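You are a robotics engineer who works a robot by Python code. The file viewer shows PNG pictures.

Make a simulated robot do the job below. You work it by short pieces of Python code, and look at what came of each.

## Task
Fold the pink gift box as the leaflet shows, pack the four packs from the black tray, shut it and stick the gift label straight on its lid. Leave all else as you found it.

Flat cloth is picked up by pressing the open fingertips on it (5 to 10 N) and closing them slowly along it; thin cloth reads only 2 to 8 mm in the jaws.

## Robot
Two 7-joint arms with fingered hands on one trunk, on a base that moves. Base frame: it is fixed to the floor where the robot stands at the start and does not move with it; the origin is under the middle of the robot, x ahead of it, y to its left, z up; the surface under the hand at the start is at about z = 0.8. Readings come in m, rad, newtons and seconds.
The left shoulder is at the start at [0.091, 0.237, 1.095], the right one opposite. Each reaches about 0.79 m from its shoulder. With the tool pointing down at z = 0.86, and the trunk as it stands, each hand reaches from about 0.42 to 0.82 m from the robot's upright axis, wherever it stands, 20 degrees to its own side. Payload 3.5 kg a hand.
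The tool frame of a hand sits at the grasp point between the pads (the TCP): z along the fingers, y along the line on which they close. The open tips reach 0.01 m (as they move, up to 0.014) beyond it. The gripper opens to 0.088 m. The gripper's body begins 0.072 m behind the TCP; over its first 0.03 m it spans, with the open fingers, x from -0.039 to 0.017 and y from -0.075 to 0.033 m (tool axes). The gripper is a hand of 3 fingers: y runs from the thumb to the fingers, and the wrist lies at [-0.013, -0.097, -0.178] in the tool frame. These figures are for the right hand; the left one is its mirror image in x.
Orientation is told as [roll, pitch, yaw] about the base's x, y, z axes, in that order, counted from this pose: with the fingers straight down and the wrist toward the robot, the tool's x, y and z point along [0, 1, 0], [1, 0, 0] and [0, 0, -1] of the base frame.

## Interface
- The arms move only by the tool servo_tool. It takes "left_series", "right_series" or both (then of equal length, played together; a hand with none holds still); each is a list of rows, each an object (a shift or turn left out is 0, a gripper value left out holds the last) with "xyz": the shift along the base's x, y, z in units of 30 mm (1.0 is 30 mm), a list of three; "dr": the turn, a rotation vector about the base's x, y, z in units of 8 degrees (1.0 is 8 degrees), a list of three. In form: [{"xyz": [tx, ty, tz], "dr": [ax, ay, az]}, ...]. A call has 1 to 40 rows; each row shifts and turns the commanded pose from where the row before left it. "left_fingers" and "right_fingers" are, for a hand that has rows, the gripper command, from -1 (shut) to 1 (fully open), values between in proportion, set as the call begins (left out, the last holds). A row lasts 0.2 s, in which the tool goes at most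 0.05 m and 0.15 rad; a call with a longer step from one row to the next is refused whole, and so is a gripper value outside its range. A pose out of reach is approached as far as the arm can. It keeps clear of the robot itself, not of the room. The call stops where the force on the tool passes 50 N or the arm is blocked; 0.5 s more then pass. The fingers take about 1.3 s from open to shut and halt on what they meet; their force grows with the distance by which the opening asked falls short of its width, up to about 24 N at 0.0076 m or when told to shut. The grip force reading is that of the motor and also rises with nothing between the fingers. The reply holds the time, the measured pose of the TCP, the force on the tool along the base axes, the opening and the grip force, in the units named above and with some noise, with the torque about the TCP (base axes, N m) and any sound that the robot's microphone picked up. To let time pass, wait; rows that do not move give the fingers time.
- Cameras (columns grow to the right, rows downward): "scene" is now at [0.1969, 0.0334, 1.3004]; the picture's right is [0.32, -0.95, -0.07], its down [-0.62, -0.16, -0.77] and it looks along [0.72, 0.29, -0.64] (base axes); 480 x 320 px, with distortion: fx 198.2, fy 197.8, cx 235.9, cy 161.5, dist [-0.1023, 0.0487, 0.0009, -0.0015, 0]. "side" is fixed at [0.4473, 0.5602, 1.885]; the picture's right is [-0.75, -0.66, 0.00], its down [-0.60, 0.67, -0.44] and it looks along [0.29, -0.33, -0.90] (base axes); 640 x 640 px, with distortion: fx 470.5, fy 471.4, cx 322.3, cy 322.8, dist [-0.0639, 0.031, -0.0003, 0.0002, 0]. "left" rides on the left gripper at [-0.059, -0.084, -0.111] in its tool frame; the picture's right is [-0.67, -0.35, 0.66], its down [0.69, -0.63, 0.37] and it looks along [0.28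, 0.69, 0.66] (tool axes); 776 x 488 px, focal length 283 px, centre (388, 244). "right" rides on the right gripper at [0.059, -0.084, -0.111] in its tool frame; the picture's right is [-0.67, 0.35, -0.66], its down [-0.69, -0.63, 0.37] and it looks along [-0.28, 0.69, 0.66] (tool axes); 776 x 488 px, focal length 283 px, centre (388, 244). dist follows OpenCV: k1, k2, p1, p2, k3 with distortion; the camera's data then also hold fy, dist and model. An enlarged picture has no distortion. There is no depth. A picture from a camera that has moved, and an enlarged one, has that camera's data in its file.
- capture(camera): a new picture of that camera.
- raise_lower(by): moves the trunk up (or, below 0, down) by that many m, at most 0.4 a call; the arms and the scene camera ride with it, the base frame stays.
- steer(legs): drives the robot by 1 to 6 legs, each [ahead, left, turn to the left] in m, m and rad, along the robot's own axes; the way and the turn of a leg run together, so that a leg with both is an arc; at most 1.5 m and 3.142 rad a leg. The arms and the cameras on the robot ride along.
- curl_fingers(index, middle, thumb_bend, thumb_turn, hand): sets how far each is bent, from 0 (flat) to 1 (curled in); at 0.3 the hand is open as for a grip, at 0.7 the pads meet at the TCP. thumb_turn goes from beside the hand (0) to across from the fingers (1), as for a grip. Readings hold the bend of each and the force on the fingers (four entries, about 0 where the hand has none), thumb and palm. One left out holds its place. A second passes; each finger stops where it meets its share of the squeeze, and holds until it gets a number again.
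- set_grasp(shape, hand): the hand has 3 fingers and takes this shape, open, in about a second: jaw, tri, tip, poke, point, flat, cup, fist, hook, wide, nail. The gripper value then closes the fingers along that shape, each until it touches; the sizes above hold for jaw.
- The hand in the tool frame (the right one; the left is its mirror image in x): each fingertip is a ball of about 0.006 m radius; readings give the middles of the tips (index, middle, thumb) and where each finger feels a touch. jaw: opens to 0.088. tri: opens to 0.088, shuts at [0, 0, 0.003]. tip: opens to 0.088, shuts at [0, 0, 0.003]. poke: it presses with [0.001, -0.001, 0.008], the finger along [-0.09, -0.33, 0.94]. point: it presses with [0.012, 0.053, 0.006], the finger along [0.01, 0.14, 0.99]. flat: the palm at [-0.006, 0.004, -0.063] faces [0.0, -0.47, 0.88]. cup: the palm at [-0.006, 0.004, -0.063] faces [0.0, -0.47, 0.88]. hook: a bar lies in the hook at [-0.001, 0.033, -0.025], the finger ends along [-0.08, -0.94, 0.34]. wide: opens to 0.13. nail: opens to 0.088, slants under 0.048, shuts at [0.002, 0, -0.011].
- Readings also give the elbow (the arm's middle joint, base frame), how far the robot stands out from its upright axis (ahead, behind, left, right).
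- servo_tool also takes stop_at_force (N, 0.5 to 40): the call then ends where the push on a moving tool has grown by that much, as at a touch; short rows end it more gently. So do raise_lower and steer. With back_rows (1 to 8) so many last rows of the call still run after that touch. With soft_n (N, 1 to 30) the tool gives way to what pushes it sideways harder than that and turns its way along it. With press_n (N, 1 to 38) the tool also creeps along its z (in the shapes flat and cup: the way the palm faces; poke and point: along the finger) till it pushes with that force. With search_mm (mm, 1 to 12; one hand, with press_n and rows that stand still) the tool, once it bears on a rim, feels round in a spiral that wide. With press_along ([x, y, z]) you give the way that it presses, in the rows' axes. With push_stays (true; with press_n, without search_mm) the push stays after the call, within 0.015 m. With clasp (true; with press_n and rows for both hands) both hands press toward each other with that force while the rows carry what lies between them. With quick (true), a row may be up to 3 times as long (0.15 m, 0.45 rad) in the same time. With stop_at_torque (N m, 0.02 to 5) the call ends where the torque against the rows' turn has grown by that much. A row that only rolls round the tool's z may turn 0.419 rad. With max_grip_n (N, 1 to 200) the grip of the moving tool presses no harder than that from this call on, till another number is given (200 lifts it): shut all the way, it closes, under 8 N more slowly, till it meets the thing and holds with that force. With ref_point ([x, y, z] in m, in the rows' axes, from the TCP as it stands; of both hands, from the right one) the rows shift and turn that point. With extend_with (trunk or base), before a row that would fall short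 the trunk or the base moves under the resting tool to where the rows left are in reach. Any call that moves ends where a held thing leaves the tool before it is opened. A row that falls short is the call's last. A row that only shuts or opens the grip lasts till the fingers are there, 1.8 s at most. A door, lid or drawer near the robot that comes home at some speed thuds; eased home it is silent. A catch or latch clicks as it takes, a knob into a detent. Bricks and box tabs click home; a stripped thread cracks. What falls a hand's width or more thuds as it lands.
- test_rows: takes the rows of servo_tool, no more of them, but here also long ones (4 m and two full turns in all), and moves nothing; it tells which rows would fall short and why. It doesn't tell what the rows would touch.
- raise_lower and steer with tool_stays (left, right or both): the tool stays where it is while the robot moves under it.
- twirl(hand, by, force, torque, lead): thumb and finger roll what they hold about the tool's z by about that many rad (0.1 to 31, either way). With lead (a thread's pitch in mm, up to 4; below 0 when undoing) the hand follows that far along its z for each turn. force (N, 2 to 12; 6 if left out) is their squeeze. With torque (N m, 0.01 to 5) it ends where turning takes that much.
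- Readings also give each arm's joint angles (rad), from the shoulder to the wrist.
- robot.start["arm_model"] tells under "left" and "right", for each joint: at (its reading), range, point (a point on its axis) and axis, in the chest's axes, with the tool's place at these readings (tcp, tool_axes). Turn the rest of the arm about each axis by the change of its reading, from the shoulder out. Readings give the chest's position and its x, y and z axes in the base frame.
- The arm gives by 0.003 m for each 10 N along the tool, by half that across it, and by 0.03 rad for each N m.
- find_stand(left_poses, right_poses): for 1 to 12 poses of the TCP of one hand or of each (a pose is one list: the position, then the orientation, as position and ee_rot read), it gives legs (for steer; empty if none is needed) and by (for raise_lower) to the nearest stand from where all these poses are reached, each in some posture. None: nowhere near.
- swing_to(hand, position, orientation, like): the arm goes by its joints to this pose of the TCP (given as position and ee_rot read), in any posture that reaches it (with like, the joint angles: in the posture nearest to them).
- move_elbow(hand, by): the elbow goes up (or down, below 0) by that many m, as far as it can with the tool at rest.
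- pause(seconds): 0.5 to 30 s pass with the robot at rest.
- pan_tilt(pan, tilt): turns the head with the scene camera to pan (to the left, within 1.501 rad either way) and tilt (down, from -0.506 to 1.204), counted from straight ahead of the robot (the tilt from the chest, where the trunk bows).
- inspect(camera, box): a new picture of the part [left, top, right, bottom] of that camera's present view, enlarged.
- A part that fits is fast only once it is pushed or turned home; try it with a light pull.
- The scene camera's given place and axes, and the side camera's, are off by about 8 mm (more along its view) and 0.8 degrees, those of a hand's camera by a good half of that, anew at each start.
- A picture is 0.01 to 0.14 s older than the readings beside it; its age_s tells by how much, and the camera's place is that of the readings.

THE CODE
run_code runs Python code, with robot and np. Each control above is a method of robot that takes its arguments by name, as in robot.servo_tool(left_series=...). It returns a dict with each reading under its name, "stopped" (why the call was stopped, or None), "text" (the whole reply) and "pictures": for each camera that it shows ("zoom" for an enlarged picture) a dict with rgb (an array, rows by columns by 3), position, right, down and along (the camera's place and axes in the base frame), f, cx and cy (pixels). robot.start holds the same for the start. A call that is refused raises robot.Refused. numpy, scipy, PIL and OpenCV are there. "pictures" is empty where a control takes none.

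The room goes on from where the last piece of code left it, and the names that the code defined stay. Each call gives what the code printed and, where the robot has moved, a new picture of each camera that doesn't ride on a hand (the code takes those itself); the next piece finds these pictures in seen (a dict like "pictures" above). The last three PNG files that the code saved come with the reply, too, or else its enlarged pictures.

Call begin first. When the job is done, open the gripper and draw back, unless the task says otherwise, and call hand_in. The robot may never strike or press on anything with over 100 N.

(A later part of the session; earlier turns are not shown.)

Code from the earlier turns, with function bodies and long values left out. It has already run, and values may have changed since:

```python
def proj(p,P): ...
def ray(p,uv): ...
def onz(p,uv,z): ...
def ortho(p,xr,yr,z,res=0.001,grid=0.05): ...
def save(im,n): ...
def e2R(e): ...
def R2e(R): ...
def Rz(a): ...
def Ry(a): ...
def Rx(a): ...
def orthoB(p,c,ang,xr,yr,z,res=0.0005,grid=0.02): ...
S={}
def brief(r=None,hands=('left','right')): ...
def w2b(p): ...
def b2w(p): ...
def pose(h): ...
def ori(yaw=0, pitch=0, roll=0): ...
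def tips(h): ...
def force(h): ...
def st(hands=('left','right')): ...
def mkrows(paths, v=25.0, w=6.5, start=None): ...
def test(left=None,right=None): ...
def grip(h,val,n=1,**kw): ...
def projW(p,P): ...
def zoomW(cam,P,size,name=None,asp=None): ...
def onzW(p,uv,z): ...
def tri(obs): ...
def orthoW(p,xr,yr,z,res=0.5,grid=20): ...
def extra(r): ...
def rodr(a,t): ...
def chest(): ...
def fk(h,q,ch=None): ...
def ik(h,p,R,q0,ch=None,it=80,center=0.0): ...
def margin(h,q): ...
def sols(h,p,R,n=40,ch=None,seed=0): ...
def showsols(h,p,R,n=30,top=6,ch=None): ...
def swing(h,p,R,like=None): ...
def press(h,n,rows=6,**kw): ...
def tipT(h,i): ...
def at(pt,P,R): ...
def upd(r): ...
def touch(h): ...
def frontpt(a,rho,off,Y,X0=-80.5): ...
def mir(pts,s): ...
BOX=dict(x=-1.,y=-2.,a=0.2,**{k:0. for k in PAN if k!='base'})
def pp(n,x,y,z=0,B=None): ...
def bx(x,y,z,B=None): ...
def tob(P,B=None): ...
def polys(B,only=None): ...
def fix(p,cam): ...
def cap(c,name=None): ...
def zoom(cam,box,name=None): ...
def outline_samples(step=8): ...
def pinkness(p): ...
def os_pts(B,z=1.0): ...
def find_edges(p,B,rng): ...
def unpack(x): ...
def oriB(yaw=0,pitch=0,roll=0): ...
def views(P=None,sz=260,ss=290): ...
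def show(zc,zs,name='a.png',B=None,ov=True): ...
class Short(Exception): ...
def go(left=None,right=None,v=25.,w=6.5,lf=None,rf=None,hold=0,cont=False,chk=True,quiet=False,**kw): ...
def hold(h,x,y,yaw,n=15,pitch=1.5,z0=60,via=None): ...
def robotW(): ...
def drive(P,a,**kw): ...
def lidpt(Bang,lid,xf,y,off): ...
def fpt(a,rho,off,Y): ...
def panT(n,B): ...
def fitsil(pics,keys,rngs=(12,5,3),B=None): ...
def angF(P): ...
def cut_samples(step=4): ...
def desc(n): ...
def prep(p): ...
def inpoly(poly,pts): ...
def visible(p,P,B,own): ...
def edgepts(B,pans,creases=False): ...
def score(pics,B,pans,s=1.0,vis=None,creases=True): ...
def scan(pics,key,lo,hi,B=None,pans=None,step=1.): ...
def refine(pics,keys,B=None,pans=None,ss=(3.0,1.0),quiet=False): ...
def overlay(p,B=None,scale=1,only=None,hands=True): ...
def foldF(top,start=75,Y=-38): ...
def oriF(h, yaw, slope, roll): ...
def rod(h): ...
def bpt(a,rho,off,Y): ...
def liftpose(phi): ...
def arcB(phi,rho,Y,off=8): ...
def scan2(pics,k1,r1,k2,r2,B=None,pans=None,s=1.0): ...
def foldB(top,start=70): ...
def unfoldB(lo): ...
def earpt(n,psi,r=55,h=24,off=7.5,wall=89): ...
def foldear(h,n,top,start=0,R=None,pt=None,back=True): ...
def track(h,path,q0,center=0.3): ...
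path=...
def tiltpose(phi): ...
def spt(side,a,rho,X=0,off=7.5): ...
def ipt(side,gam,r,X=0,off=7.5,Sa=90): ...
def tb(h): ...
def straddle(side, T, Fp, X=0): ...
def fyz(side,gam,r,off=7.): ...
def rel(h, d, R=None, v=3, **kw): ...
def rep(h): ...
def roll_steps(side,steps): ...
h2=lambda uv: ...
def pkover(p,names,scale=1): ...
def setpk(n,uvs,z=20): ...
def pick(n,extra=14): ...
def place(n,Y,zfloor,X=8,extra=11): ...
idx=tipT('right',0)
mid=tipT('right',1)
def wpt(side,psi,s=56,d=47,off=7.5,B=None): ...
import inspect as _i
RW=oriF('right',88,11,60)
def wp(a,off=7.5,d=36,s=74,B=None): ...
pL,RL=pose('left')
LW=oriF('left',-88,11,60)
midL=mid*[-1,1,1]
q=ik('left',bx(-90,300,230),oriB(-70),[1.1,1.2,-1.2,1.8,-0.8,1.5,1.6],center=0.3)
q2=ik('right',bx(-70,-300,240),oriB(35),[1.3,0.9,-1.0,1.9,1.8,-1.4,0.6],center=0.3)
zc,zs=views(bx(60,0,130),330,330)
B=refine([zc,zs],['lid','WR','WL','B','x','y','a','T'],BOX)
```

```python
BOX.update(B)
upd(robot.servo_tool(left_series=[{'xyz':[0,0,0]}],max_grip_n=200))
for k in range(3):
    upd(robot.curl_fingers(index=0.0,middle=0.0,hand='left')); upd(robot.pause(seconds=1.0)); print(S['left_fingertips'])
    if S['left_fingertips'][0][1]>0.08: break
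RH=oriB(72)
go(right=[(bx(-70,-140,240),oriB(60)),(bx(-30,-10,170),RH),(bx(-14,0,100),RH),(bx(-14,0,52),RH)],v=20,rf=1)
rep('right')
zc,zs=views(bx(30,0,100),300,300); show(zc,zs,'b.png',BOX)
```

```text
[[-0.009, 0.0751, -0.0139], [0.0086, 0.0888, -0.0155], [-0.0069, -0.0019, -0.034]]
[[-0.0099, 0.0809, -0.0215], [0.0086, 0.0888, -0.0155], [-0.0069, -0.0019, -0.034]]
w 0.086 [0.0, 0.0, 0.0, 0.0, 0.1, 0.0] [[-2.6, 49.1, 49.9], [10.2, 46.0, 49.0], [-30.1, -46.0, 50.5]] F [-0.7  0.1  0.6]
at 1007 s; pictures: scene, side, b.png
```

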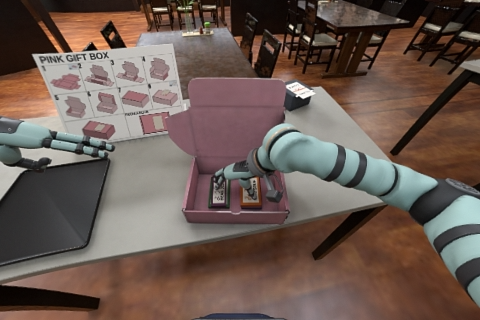

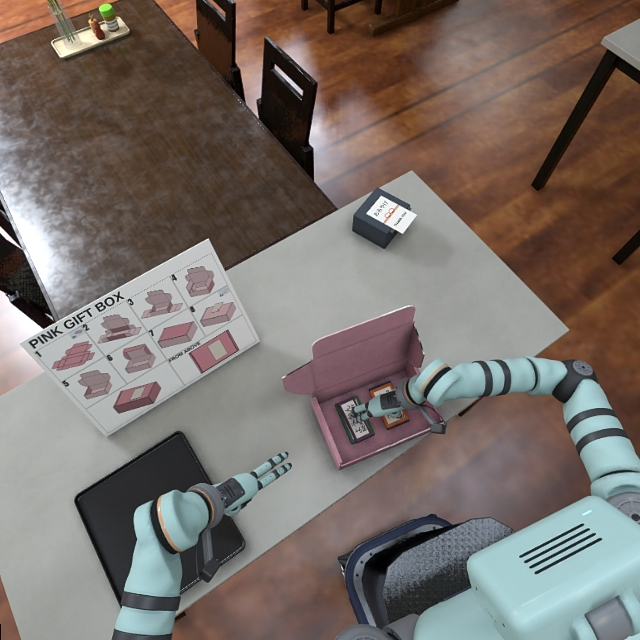

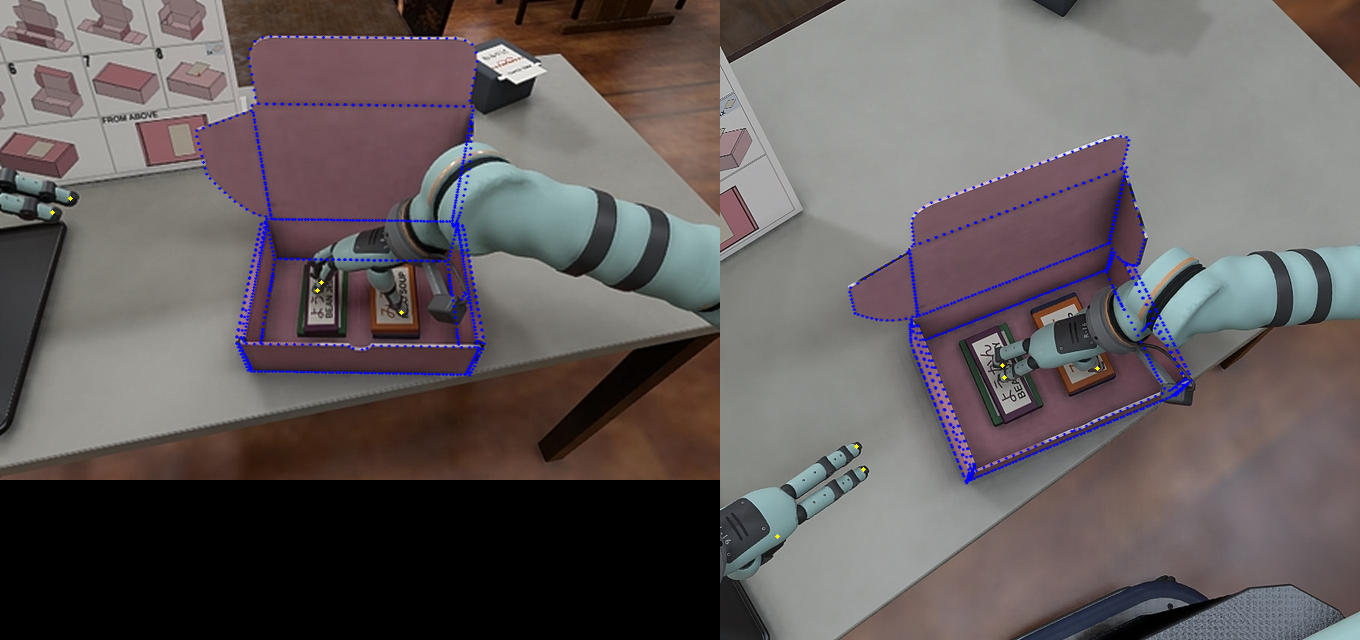

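```python
go(right=[(bx(-6,0,50),RH),(bx(-6,0,42),RH)],v=5)
press('right',14,rows=8,push_stays=True); rep('right')
ps=seen['side'] if False else cap('side')
for uv in ((260,342),(107,437)):
    print(tob(onzW(ps,uv,0)).round())
idxL=tipT('left',0); midL=tipT('left',1); print(idxL,midL)
LW=oriF('left',-88,11,60)
for a in (0,60,120):
    p,R=at(midL,wpt('L',a,s=74,d=40),LW); print(a,'tip',tob(p+R@midL).round(),'wrist',tob(p+R@np.array([13,-97,-178])).round(),'cam',tob(p+R@np.array([-59,-84,-111])).round())
print(test(left=[at(midL,bx(0,270,190),LW),at(midL,bx(110,225,155),LW),at(midL,wpt('L',0,s=74,d=44,off=16),LW),at(midL,wpt('L',120,s=74,d=40),LW)]))
```

```text
w 0.086 [0.1, 13.9, 0.1, 0.1, 0.2, 0.0] [[3.1, 49.2, 34.1], [17.3, 45.4, 33.5], [-23.9, -46.0, 31.9]] F [-0.5 -1.6 14.2]
[280. 185.   0.]
[183. 590.   0.]
[ -9.9  80.9 -21.5] [  8.6  88.8 -15.5]
0 tip [103. 153. 147.] wrist [ 90. 396. 186.] cam [ 21. 331. 217.]
60 tip [ 64. 139. 151.] wrist [ 51. 382. 191.] cam [-17. 318. 222.]
120 tip [ 57.  99. 152.] wrist [ 44. 342. 192.] cam [-25. 278. 223.]
every row is in reach
left fingertips at the last pose, as now bent (base frame): [[0.637, 0.346, 0.968], [0.645, 0.336, 0.951], [0.631, 0.429, 0.956]]
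{'stopped': None, 'text': 'every row is in reach\nleft fingertips at the last pose, as now bent (base frame): [[0.637, 0.346, 0.968], [0.645, 0.336, 0.951], [0.631, 0.429, 0.956]]', 'every row is in reach': '', 'left fingertips at the last pose, as now bent (base frame)': [[0.637, 0.346, 0.968], [0.645, 0.336, 0.951], [0.631, 0.429, 0.956]], 'pictures': {}}
at 1010 s; pictures: scene, side
```

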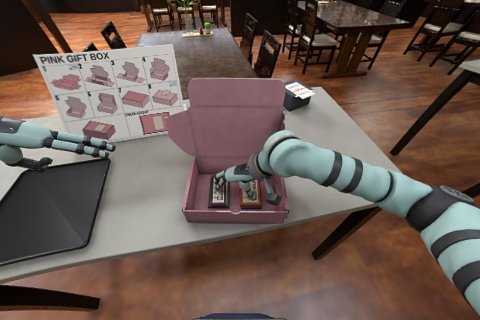

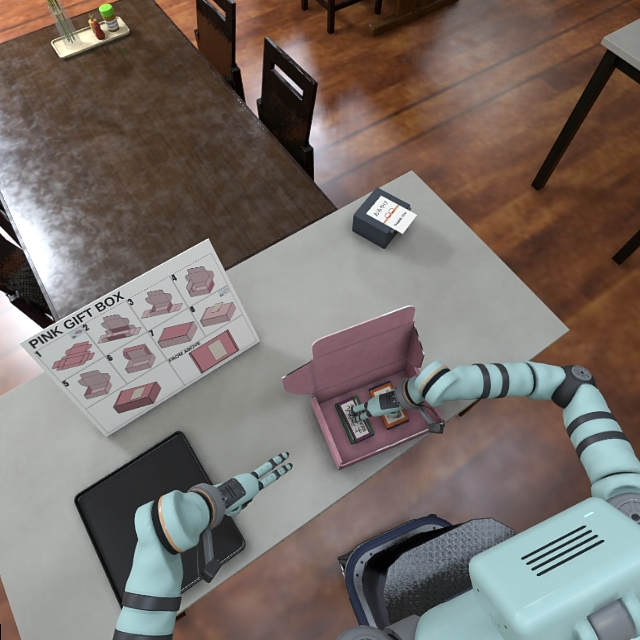

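```python
go(left=[at(idxL,bx(0,270,190),LW),at(idxL,bx(115,220,140),LW),at(idxL,wpt('L',0,off=16),LW)],v=18)
B1=dict(BOX,B=88,lid=0)
for a in (0,15,30,45,60):
    go(left=at(idxL,wpt('L',a,B=B1),LW),v=5); print(a,end=' '); rep('left')
B2=dict(BOX,B=85,lid=-1)
def wpl(a,off=7.5,d=36,s=74,B=None): return wpt('L',a,s=s,d=d,off=off,B=B or B2)
go(left=[at(idxL,wpt('L',35,off=14,B=B2),LW),at(midL,wpl(35,off=14),LW)],v=6)
for a in (45,60,75,90,103,112):
    go(left=at(midL,wpl(a),LW),v=4); print(a,tob(wpl(a)).round(1),end=' '); rep('left')
upd(robot.pause(seconds=0.6))
z2=zoomW('side',bx(70,80,160),220); z1=zoomW('scene',bx(70,80,160),220)
B=dict(BOX,WL=115,lid=-4)
B=scan([z1,z2],'lid',-25,15,B,pans=['lid','T'])
B=scan([z1,z2],'WL',80,140,B)
show(z1,z2,'b.png',B)
```

```text
0 w 0.0685 [0.6, 0.1, 0.0, 0.0, 0.0, 0.0] [[93.5, 159.9, 129.0], [103.5, 154.1, 112.5], [50.9, 231.7, 116.7]] F [ 1.   0.  -0.3]
15 w 0.0693 [1.1, 0.0, 0.0, 0.0, 0.0, 0.0] [[78.7, 161.5, 131.7], [87.6, 154.1, 114.4], [35.2, 231.8, 119.1]] F [ 1.2 -0.2 -1.1]
30 w 0.0714 [0.9, 0.1, 0.1, 0.1, 0.1, 0.0] [[73.6, 156.8, 130.7], [78.3, 150.0, 113.4], [25.9, 227.7, 118.1]] F [ 1.5  0.3 -0.9]
45 w 0.0719 [1.0, 0.9, 0.0, 0.1, 0.0, 0.0] [[64.6, 153.5, 128.4], [67.1, 146.5, 114.6], [13.4, 223.9, 118.6]] F [1.3 0.8 0. ]
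60 w 0.065 [2.5, 0.3, 0.0, 0.1, 0.1, 0.1] [[45.1, 144.5, 120.7], [57.1, 136.2, 113.8], [5.1, 213.6, 119.7]] F [ 1.   2.9 -0.1]
45 [ 73.6 143.3 150. ] w 0.0681 [0.7, 0.0, 0.0, 0.1, 0.0, 0.0] [[62.8, 147.8, 165.9], [74.8, 142.6, 149.3], [22.6, 220.1, 155.0]] F [0.  0.7 0.3]
60 [ 66.3 137.1 150.7] w 0.0729 [0.6, 0.1, 0.0, 0.0, 0.1, 0.1] [[60.7, 143.3, 173.3], [67.4, 137.8, 153.1], [12.5, 215.6, 155.5]] F [ 0.7 -0.5  0.1]
75 [ 60.9 129.2 151.3] w 0.064 [3.7, 0.1, 0.0, 0.0, 0.0, 0.0] [[44.2, 135.9, 166.6], [65.4, 129.0, 153.6], [10.5, 206.7, 156.5]] F [ 2.7  3.4 -1.3]
90 [ 57.8 120.1 151.6] w 0.0673 [3.3, 2.2, 0.0, 0.1, 0.0, 0.0] [[43.8, 128.0, 168.5], [56.2, 123.1, 150.0], [6.5, 200.4, 154.6]] F [ 3.2  5.  -1.5]
103 [ 57.  111.8 151.7] w 0.0674 [3.2, 3.8, 0.0, 0.0, 0.1, 0.0] [[43.5, 117.9, 170.5], [66.5, 112.4, 163.2], [4.8, 189.7, 156.8]] F [ 2.8  7.  -2.9]
112 [ 57.6 106.1 151.7] w 0.0702 [0.2, 11.9, 0.0, 0.1, 0.0, 0.1] [[51.2, 116.2, 169.5], [64.9, 112.6, 148.6], [4.9, 187.0, 156.5]] F [ 4.6 11.4 -0.9]
scan lid [(13.0, 0.24), (10.0, 0.12), (-2.0, 0.04)]
scan WL [(81.0, 0.31), (117.0, 0.28), (92.0, 0.22)]
at 1033 s; pictures: scene, side, b.png
```

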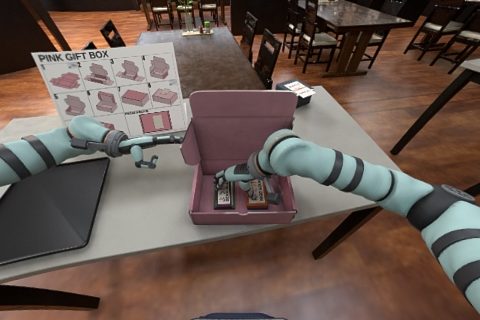

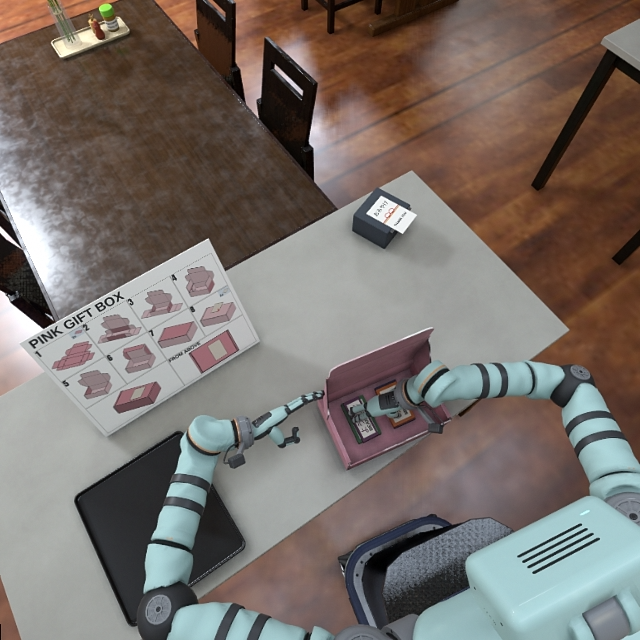

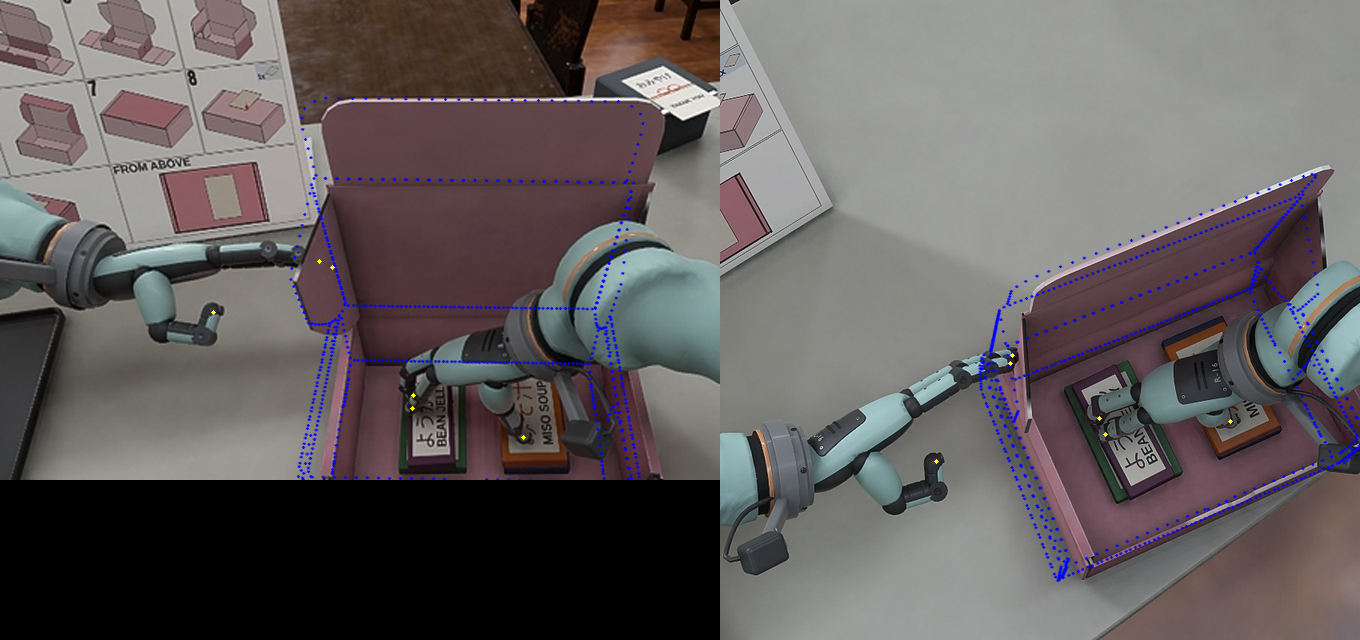

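```python
go(left=[at(midL,bx(57,125,152),LW),at(midL,bx(50,185,152),LW)],v=6)
rep('left'); rep('right')
upd(robot.pause(seconds=1.0))
zc,zs=views(bx(30,0,110),320,320)
c=bx(-5,-15,0)
B=dict(BOX,x=c[0],y=c[1],WL=60,lid=3,B=88)
B=refine([zc,zs],['x','y','a'],B,pans=['F','SL','SR','ML','MR','IL','IR'],ss=(6.0,3.0,1.0))
B=scan([zc,zs],'lid',-25,25,B,pans=['lid','T'])
B=scan([zc,zs],'WL',30,120,B)
B=scan([zc,zs],'WR',60,120,B)
B=refine([zc,zs],['lid','WR','WL','B','x','y','a','T'],B)
show(zc,zs,'b.png',B)
```

```text
w 0.0698 [0.0, 0.0, 0.1, 0.0, 0.0, 0.0] [[37.2, 186.4, 170.7], [48.4, 179.5, 153.0], [-3.2, 258.8, 157.7]] F [-0.7  0.5  0.6]
w 0.0818 [0.1, 13.1, 0.0, 0.0, 0.6, 0.1] [[3.1, 51.0, 33.4], [16.6, 49.2, 32.3], [-22.9, -44.4, 31.0]] F [ 0.   4.9 13.6]
Traceback (most recent call last):
  File "code125", line 7, in <module>
    B=refine([zc,zs],['x','y','a'],B,pans=['F','SL','SR','ML','MR','IL','IR'],ss=(6.0,3.0,1.0))
KeyError: 6.0
at 1038 s; pictures: scene, side, 1201_zoom.png, 1203_zoom.png
```

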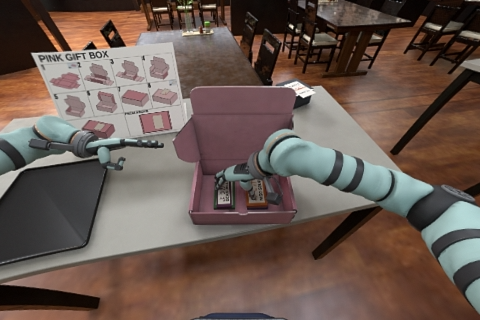

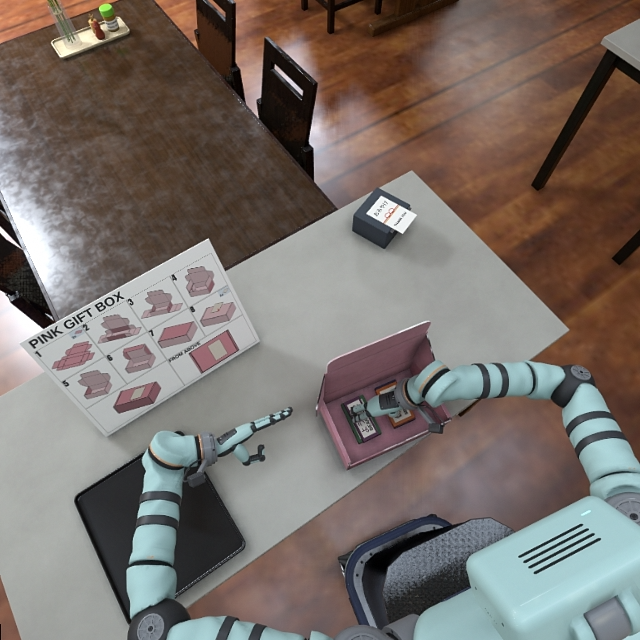

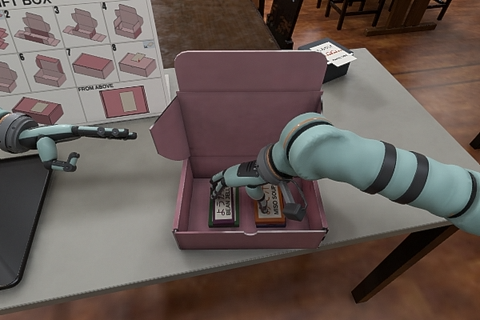

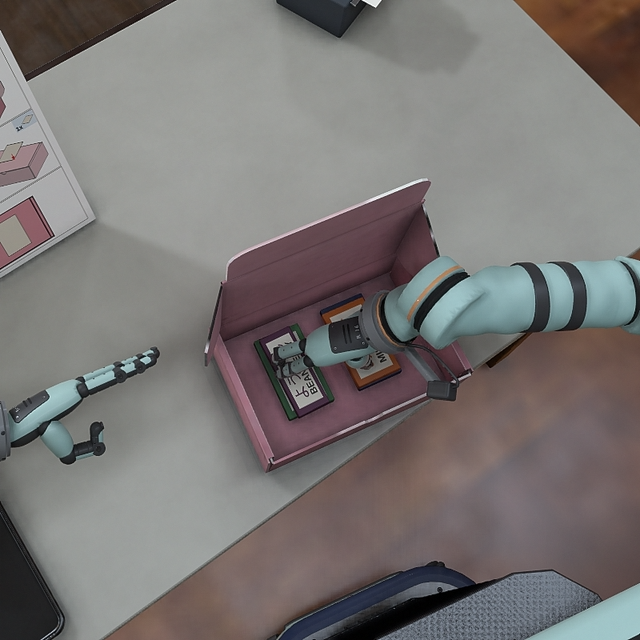

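```python
def fitbox(pics,B,dx=(-12,12),dy=(-12,12),da=(-3,3),pans=['F','SL','SR','ML','MR','IL','IR']):
    best=None
    for x in np.arange(dx[0],dx[1]+.1,4):
        for y in np.arange(dy[0],dy[1]+.1,4):
            b=dict(B,x=B['x']+x,y=B['y']+y)
            b=b
            s=score(pics,b,pans) if False else None
    return B
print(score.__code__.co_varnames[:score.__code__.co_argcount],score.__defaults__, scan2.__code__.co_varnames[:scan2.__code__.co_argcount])
# corners by hand: front-left top and front-right top
FL=tri([(zc,(174,232)),(zs,(268,459))]); FR=tri([(zc,(326,231)),(zs,(470,372))]); print(FL,FR)
B=dict(BOX,x=c[0],y=c[1],WL=60,lid=3,B=88)
B=refine([zc,zs],['x','y','a'],B,pans=['F','SL','SR','ML','MR','IL','IR'])
B=scan([zc,zs],'lid',-25,25,B,pans=['lid','T'])
B=scan([zc,zs],'WL',30,120,B)
B=scan([zc,zs],'WR',60,120,B)
B=refine([zc,zs],['lid','WR','WL','B','x','y','a','T'],B)
show(zc,zs,'b.png',B)
```

```text
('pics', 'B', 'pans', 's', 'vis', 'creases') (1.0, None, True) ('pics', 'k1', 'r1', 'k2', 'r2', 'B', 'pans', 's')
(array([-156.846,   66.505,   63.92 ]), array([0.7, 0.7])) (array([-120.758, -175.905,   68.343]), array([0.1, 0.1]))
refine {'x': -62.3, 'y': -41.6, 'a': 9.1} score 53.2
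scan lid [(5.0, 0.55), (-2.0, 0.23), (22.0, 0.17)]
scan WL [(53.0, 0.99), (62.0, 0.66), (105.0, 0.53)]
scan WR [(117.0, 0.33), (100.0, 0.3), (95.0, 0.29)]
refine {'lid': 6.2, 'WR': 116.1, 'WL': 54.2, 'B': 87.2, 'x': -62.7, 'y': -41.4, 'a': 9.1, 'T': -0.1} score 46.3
at 1038 s; pictures: b.png
```

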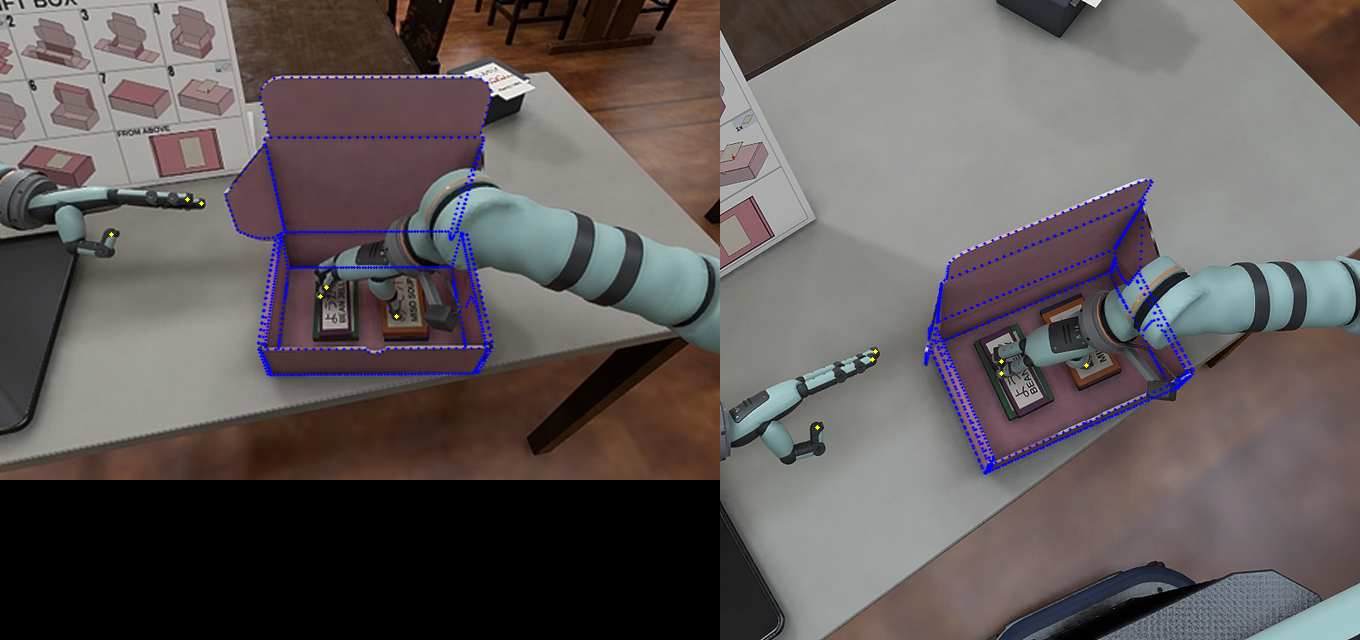

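```python
BOX.update(B); BOX['WR']=98
p,R=pose('right'); go(right=(p+[0,0,22],R),v=5,chk=False)
RH=oriB(72); LW=oriF('left',-88,11,60)
go(right=[(bx(-8,0,52),RH),(bx(-8,0,42),RH)],v=5,rf=1)
press('right',16,rows=8,push_stays=True); rep('right')
B2=dict(BOX,B=88,lid=7)
go(left=[at(midL,bx(45,175,150),LW),at(midL,wpl(54,off=15,d=46,B=B2),LW)],v=8)
for a in (62,75,88,100):
    go(left=at(midL,wpl(a,d=46,B=B2),LW),v=4); print(a,tob(wpl(a,d=46,B=B2)).round(1),end=' '); rep('left')
    if np.linalg.norm(force('left'))>7: break
upd(robot.pause(seconds=0.6))
z2=zoomW('side',bx(70,80,160),220); z1=zoomW('scene',bx(70,80,160),220)
B=dict(BOX,WL=100)
B=scan([z1,z2],'lid',-15,25,B,pans=['lid','T'])
B=scan([z1,z2],'WL',70,140,B)
show(z1,z2,'b.png',B)
```

```text
!! right off by 7.4 mm 1.7 deg [1.229, 0.707, -0.972, 1.88, 1.562, -1.297, 0.428]
w 0.0874 [0.0, 15.5, 0.0, 0.0, 0.5, 0.1] [[1.6, 49.0, 33.8], [14.8, 45.6, 33.4], [-25.2, -47.6, 31.5]] F [-0.2 -2.3 15.8]
62 [ 38.6 140.8 145. ] w 0.0713 [0.2, 0.2, 0.1, 0.0, 0.1, 0.0] [[33.4, 148.9, 165.1], [42.8, 142.4, 146.1], [-13.0, 220.1, 149.7]] F [ 0.3 -0.2 -0.2]
75 [ 33.3 131.7 144.5] w 0.0681 [0.5, 0.5, 0.1, 0.1, 0.1, 0.0] [[23.4, 138.1, 159.8], [38.0, 131.3, 145.9], [-19.0, 208.9, 148.4]] F [0.5 0.2 0.4]
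88 [ 30.1 121.7 144.2] w 0.0697 [0.0, 1.7, 0.1, 0.1, 0.1, 0.0] [[20.0, 128.7, 162.2], [39.5, 124.7, 150.5], [-22.7, 200.3, 149.5]] F [-1.5  2.1 -1.3]
100 [ 29.2 112.  144.2] w 0.0685 [0.0, 1.8, 0.0, 0.0, 0.0, 0.0] [[17.5, 116.7, 159.1], [37.0, 111.6, 146.7], [-23.2, 189.6, 147.8]] F [-1.6  1.3 -0.1]
scan lid [(5.0, 0.33), (7.0, 0.32), (1.0, 0.24)]
scan WL [(97.0, 0.77), (105.0, 0.59), (79.0, 0.43)]
at 1052 s; pictures: scene, side, b.png
```

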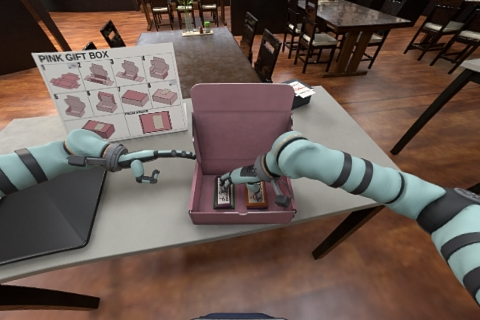

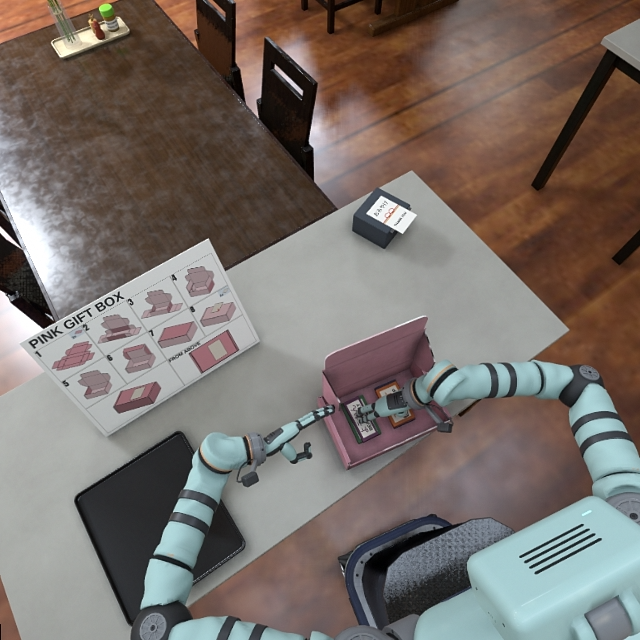

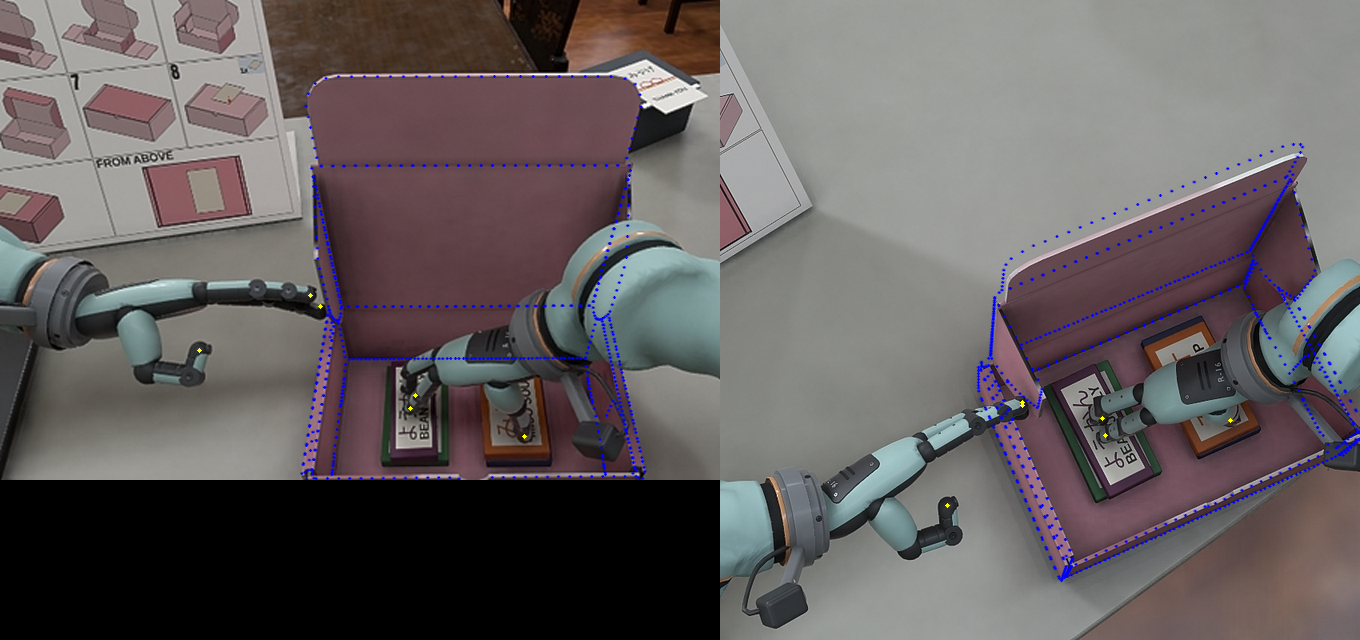

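```python
for P in ((36,105,146),(41,97,147)):
    go(left=at(midL,bx(*P),LW),v=3); rep('left')
upd(robot.pause(seconds=0.6))
z2=zoomW('side',bx(70,80,160),220); z1=zoomW('scene',bx(70,80,160),220)
B=dict(BOX,WL=118,B=85)
B=scan([z1,z2],'lid',-15,25,B,pans=['lid','T'])
B=scan([z1,z2],'WL',95,140,B)
show(z1,z2,'b.png',B); rep('left')
```

```text
w 0.069 [0.1, 2.2, 0.0, 0.1, 0.0, 0.0] [[26.0, 111.5, 161.2], [40.6, 106.4, 140.8], [-15.8, 183.2, 149.1]] F [-1.   2.5  0.4]
w 0.0689 [0.0, 1.7, 0.0, 0.0, 0.1, 0.0] [[31.2, 102.0, 164.7], [36.0, 99.5, 134.8], [-10.4, 173.9, 152.9]] F [-0.9  2.1  0.8]
scan lid [(2.0, 0.54), (-9.0, 0.15), (9.0, 0.11)]
scan WL [(121.0, 0.88), (103.0, 0.76)]
w 0.069 [0.0, 2.3, 0.1, 0.0, 0.0, 0.1] [[31.0, 102.0, 164.2], [43.3, 95.0, 159.4], [-10.6, 173.9, 152.8]] F [-1.8  1.8 -1.4]
at 1057 s; pictures: scene, side, b.png
```

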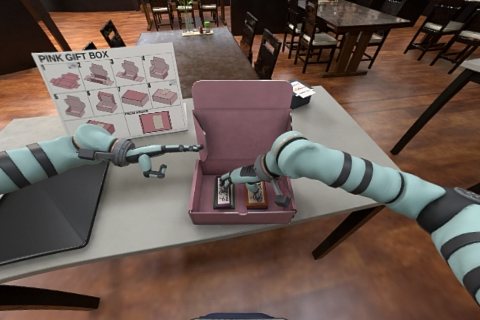

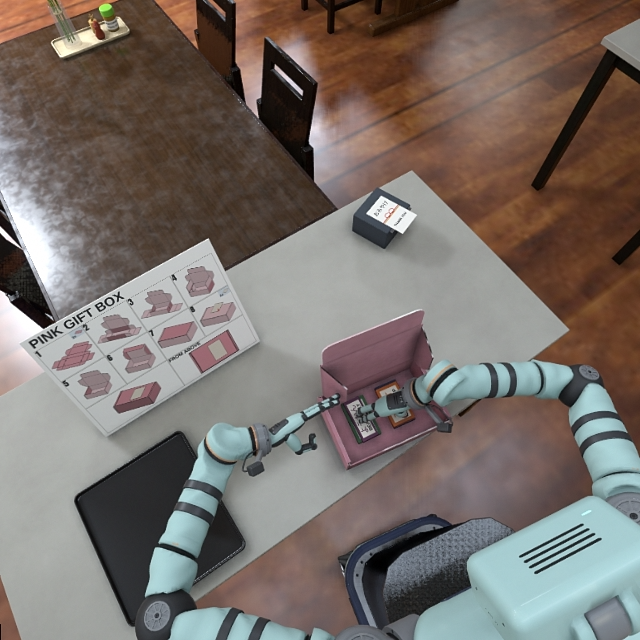

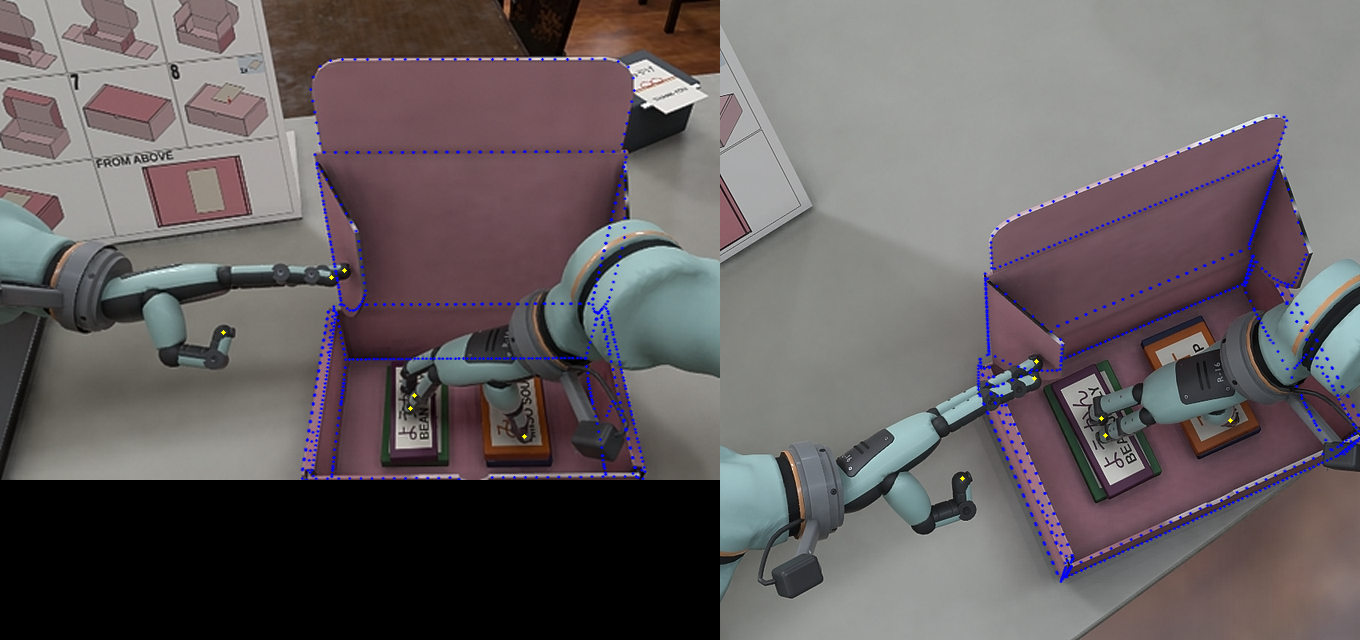

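```python
go(left=[at(midL,bx(38,125,147),LW),at(midL,bx(30,185,150),LW)],v=6)
upd(robot.pause(seconds=1.5))
z2=zoomW('side',bx(70,80,160),220); z1=zoomW('scene',bx(70,80,160),220)
B=dict(BOX,WL=90,B=85)
B=scan([z1,z2],'lid',-15,25,B,pans=['lid','T'])
B=scan([z1,z2],'WL',60,120,B)
B=refine([z1,z2],['lid','WL','B'],B)
show(z1,z2,'b.png',B); rep('left')
```

```text
scan lid [(4.0, 0.54), (-6.0, 0.19), (11.0, 0.13)]
scan WL [(83.0, 1.05), (104.0, 0.61), (71.0, 0.5)]
refine {'lid': 4.1, 'WL': 83.0, 'B': 85.2} score 41.1
w 0.0689 [0.0, 0.0, 0.1, 0.0, 0.1, 0.0] [[18.4, 191.2, 165.9], [30.0, 185.4, 150.1], [-23.4, 262.9, 153.8]] F [ 0.1 -0.7  0.1]
at 1062 s; pictures: scene, side, b.png
```

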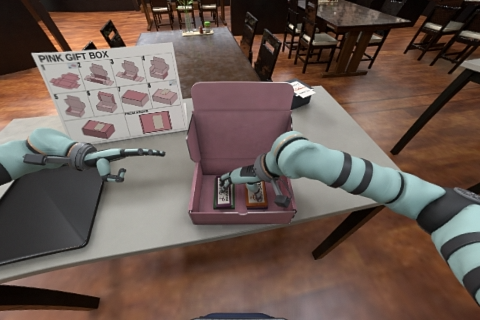

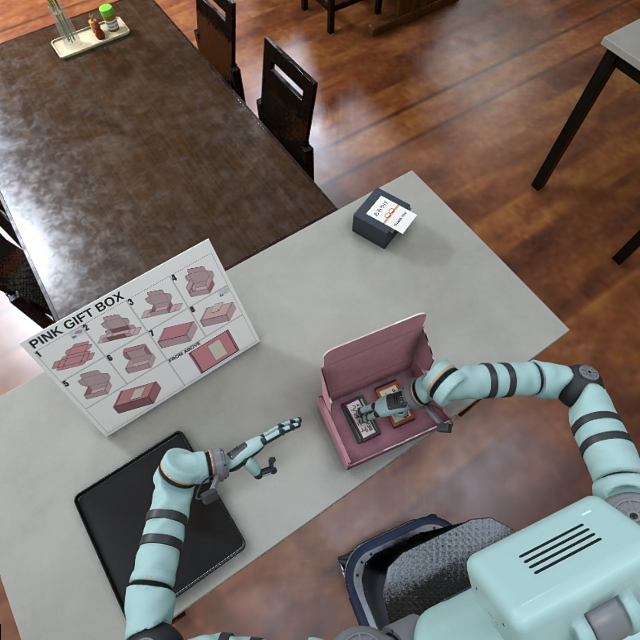

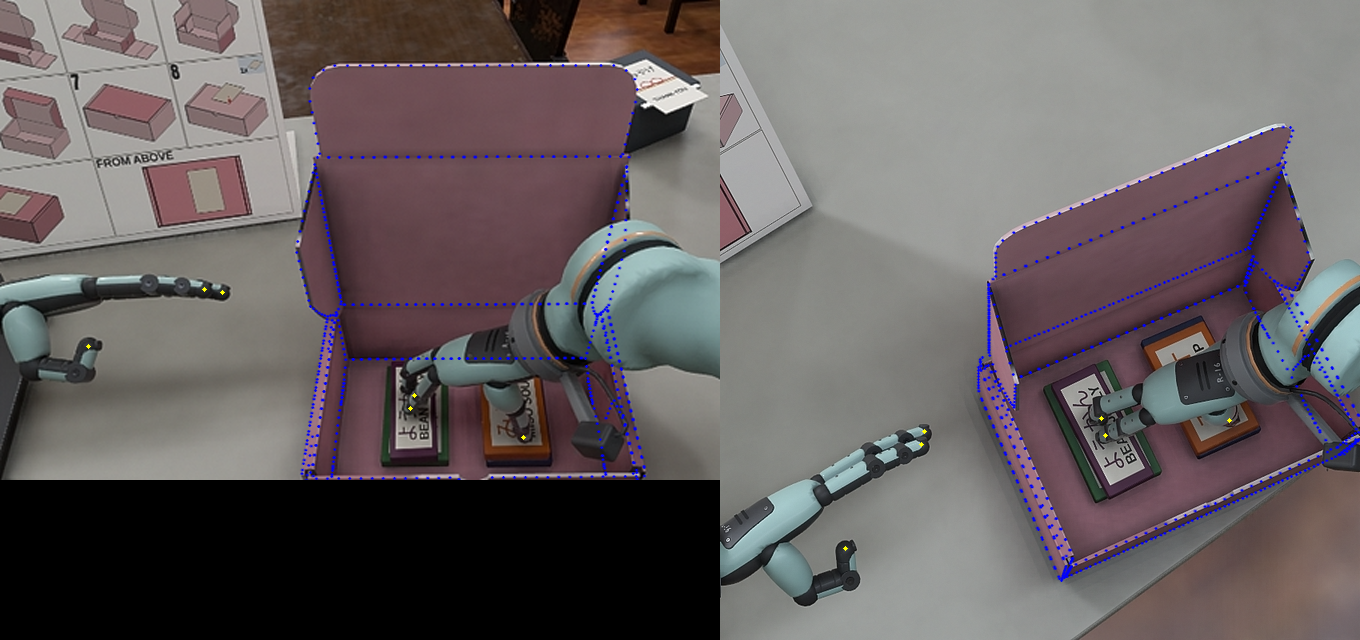

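```python
go(left=[at(midL,bx(40,130,149),LW)],v=10)
for P in ((40,112,149),(42,99,149),(46,91,149)):
    go(left=at(midL,bx(*P),LW),v=4); rep('left')
upd(robot.pause(seconds=0.6))
z2=zoomW('side',bx(70,80,160),220); z1=zoomW('scene',bx(70,80,160),220)
B=dict(B,WL=128)
B=scan([z1,z2],'lid',-15,25,B,pans=['lid','T'])
B=scan([z1,z2],'WL',110,145,B)
go(left=[at(midL,bx(40,125,148),LW),at(midL,bx(30,185,150),LW)],v=6)
upd(robot.pause(seconds=1.5))
z2=zoomW('side',bx(70,80,160),220); z1=zoomW('scene',bx(70,80,160),220)
B=dict(B,WL=90)
B=scan([z1,z2],'lid',-15,25,B,pans=['lid','T'])
B=scan([z1,z2],'WL',70,120,B)
B=refine([z1,z2],['lid','WL','B'],B)
show(z1,z2,'b.png',B)
```

```text
w 0.069 [0.0, 0.9, 0.0, 0.1, 0.1, 0.1] [[29.4, 118.5, 165.7], [41.0, 112.3, 148.3], [-12.7, 190.0, 153.3]] F [-0.5  0.8  0.3]
w 0.069 [0.0, 2.4, 0.0, 0.1, 0.0, 0.0] [[31.9, 105.1, 164.4], [52.6, 99.1, 151.7], [-9.7, 176.9, 152.6]] F [-0.8  2.6  0. ]
w 0.069 [0.0, 1.7, 0.1, 0.0, 0.0, 0.0] [[34.6, 96.3, 165.5], [50.8, 91.0, 147.4], [-7.3, 168.0, 153.9]] F [-1.1  1.  -0.3]
scan lid [(-6.0, 0.54), (21.0, 0.14), (4.0, 0.11)]
scan WL [(122.0, 0.98)]
scan lid [(-1.0, 0.55), (7.0, 0.13), (21.0, 0.1)]
scan WL [(90.0, 0.98), (104.0, 0.58), (79.0, 0.52)]
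refine {'lid': 0.4, 'WL': 91.0, 'B': 84.0} score 41.7
at 1077 s; pictures: scene, side, b.png
```

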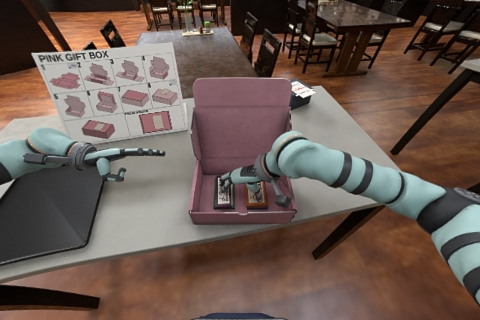

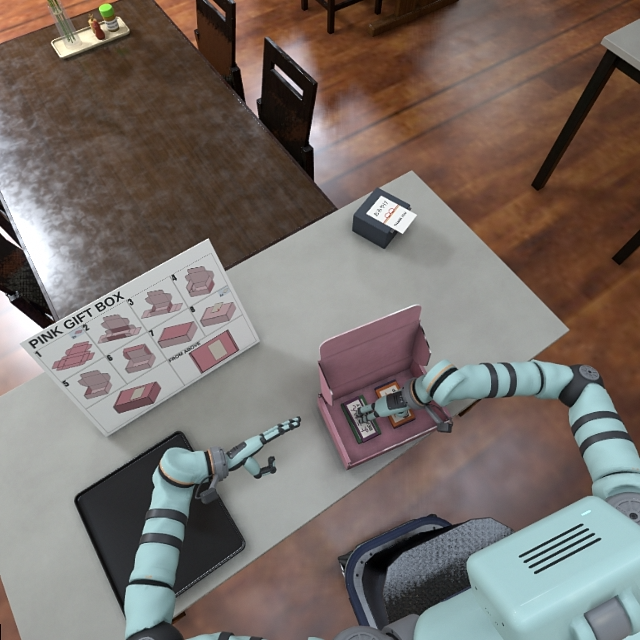

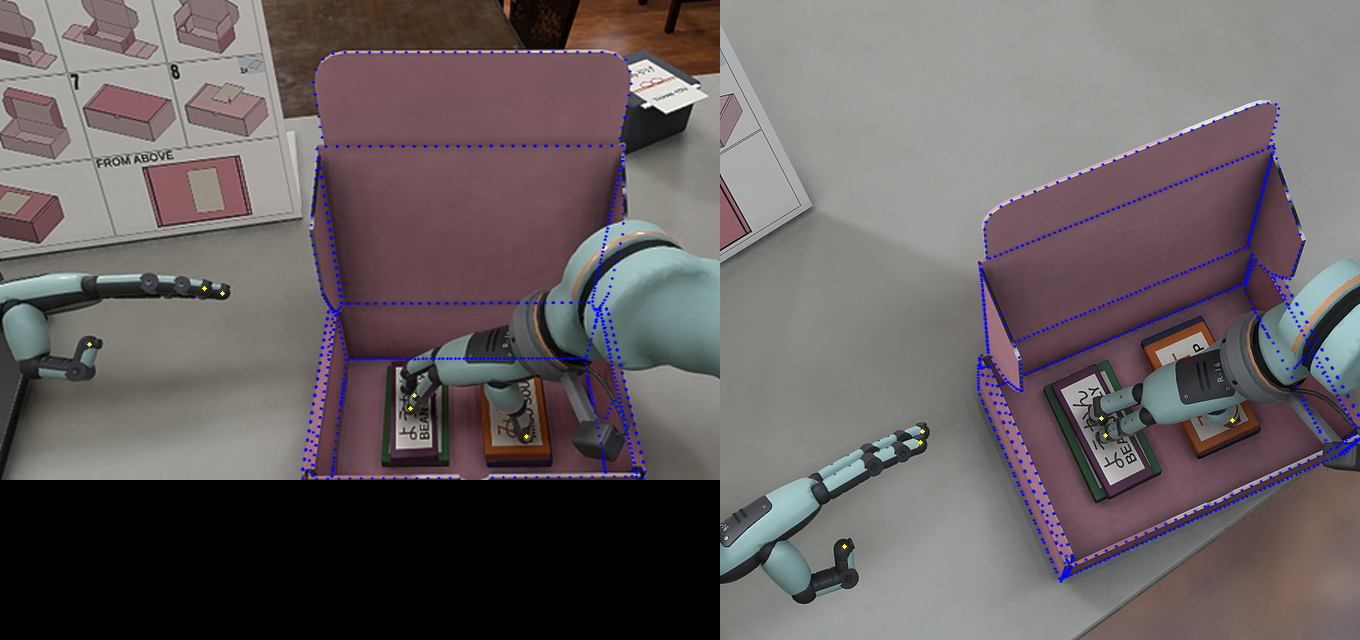

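```python
BOX.update(B); BOX['WR']=98
go(left=at(midL,bx(10,280,170),LW),v=20)
p,R=pose('right'); go(right=(p+[0,0,22],R),v=5,chk=False)
go(right=[(bx(-40,-10,130),oriB(72)),(bx(-70,-40,230),oriB(45)),(bx(-40,-40,330),oriB(10))],v=20)
print(robotW(), tob(np.r_[robotW()[:2],0]) if len(robotW())>=2 else None)
zc,zs=views(bx(50,0,130),320,320)
B=refine([zc,zs],['lid','WR','WL','B','x','y','a','T','F'],BOX); BOX.update(B)
show(zc,zs,'b.png',B)
def fpt(phi,r=42,off=0,y=0,B=None): return pp('T',307+r,y,off,dict(B or BOX,T=phi))
for phi in (0,30,60,80): print(phi,tob(fpt(phi)).round(1))
path=[(fpt(0)+[0,0,50],oriB(0,0)),(fpt(0),oriB(0,0))]+[(fpt(ph),oriB(0,pi)) for ph,pi in ((15,28),(35,48),(55,58),(80,66))]
print(test(right=path)['text'][:300]); print(S['right_joint angles'])
```

```text
!! right off by 8.2 mm 1.8 deg [1.204, 0.757, -0.965, 1.923, 1.583, -1.283, 0.394]
Traceback (most recent call last):
  File "code131", line 5, in <module>
    print(robotW(), tob(np.r_[robotW()[:2],0]) if len(robotW())>=2 else None)
                        ~~~~~^^^^^^^^^^^^^^^^
ValueError: setting an array element with a sequence. The requested array has an inhomogeneous shape after 1 dimensions. The detected shape was (2,) + inhomogeneous part.
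at 1086 s; pictures: scene, side
```

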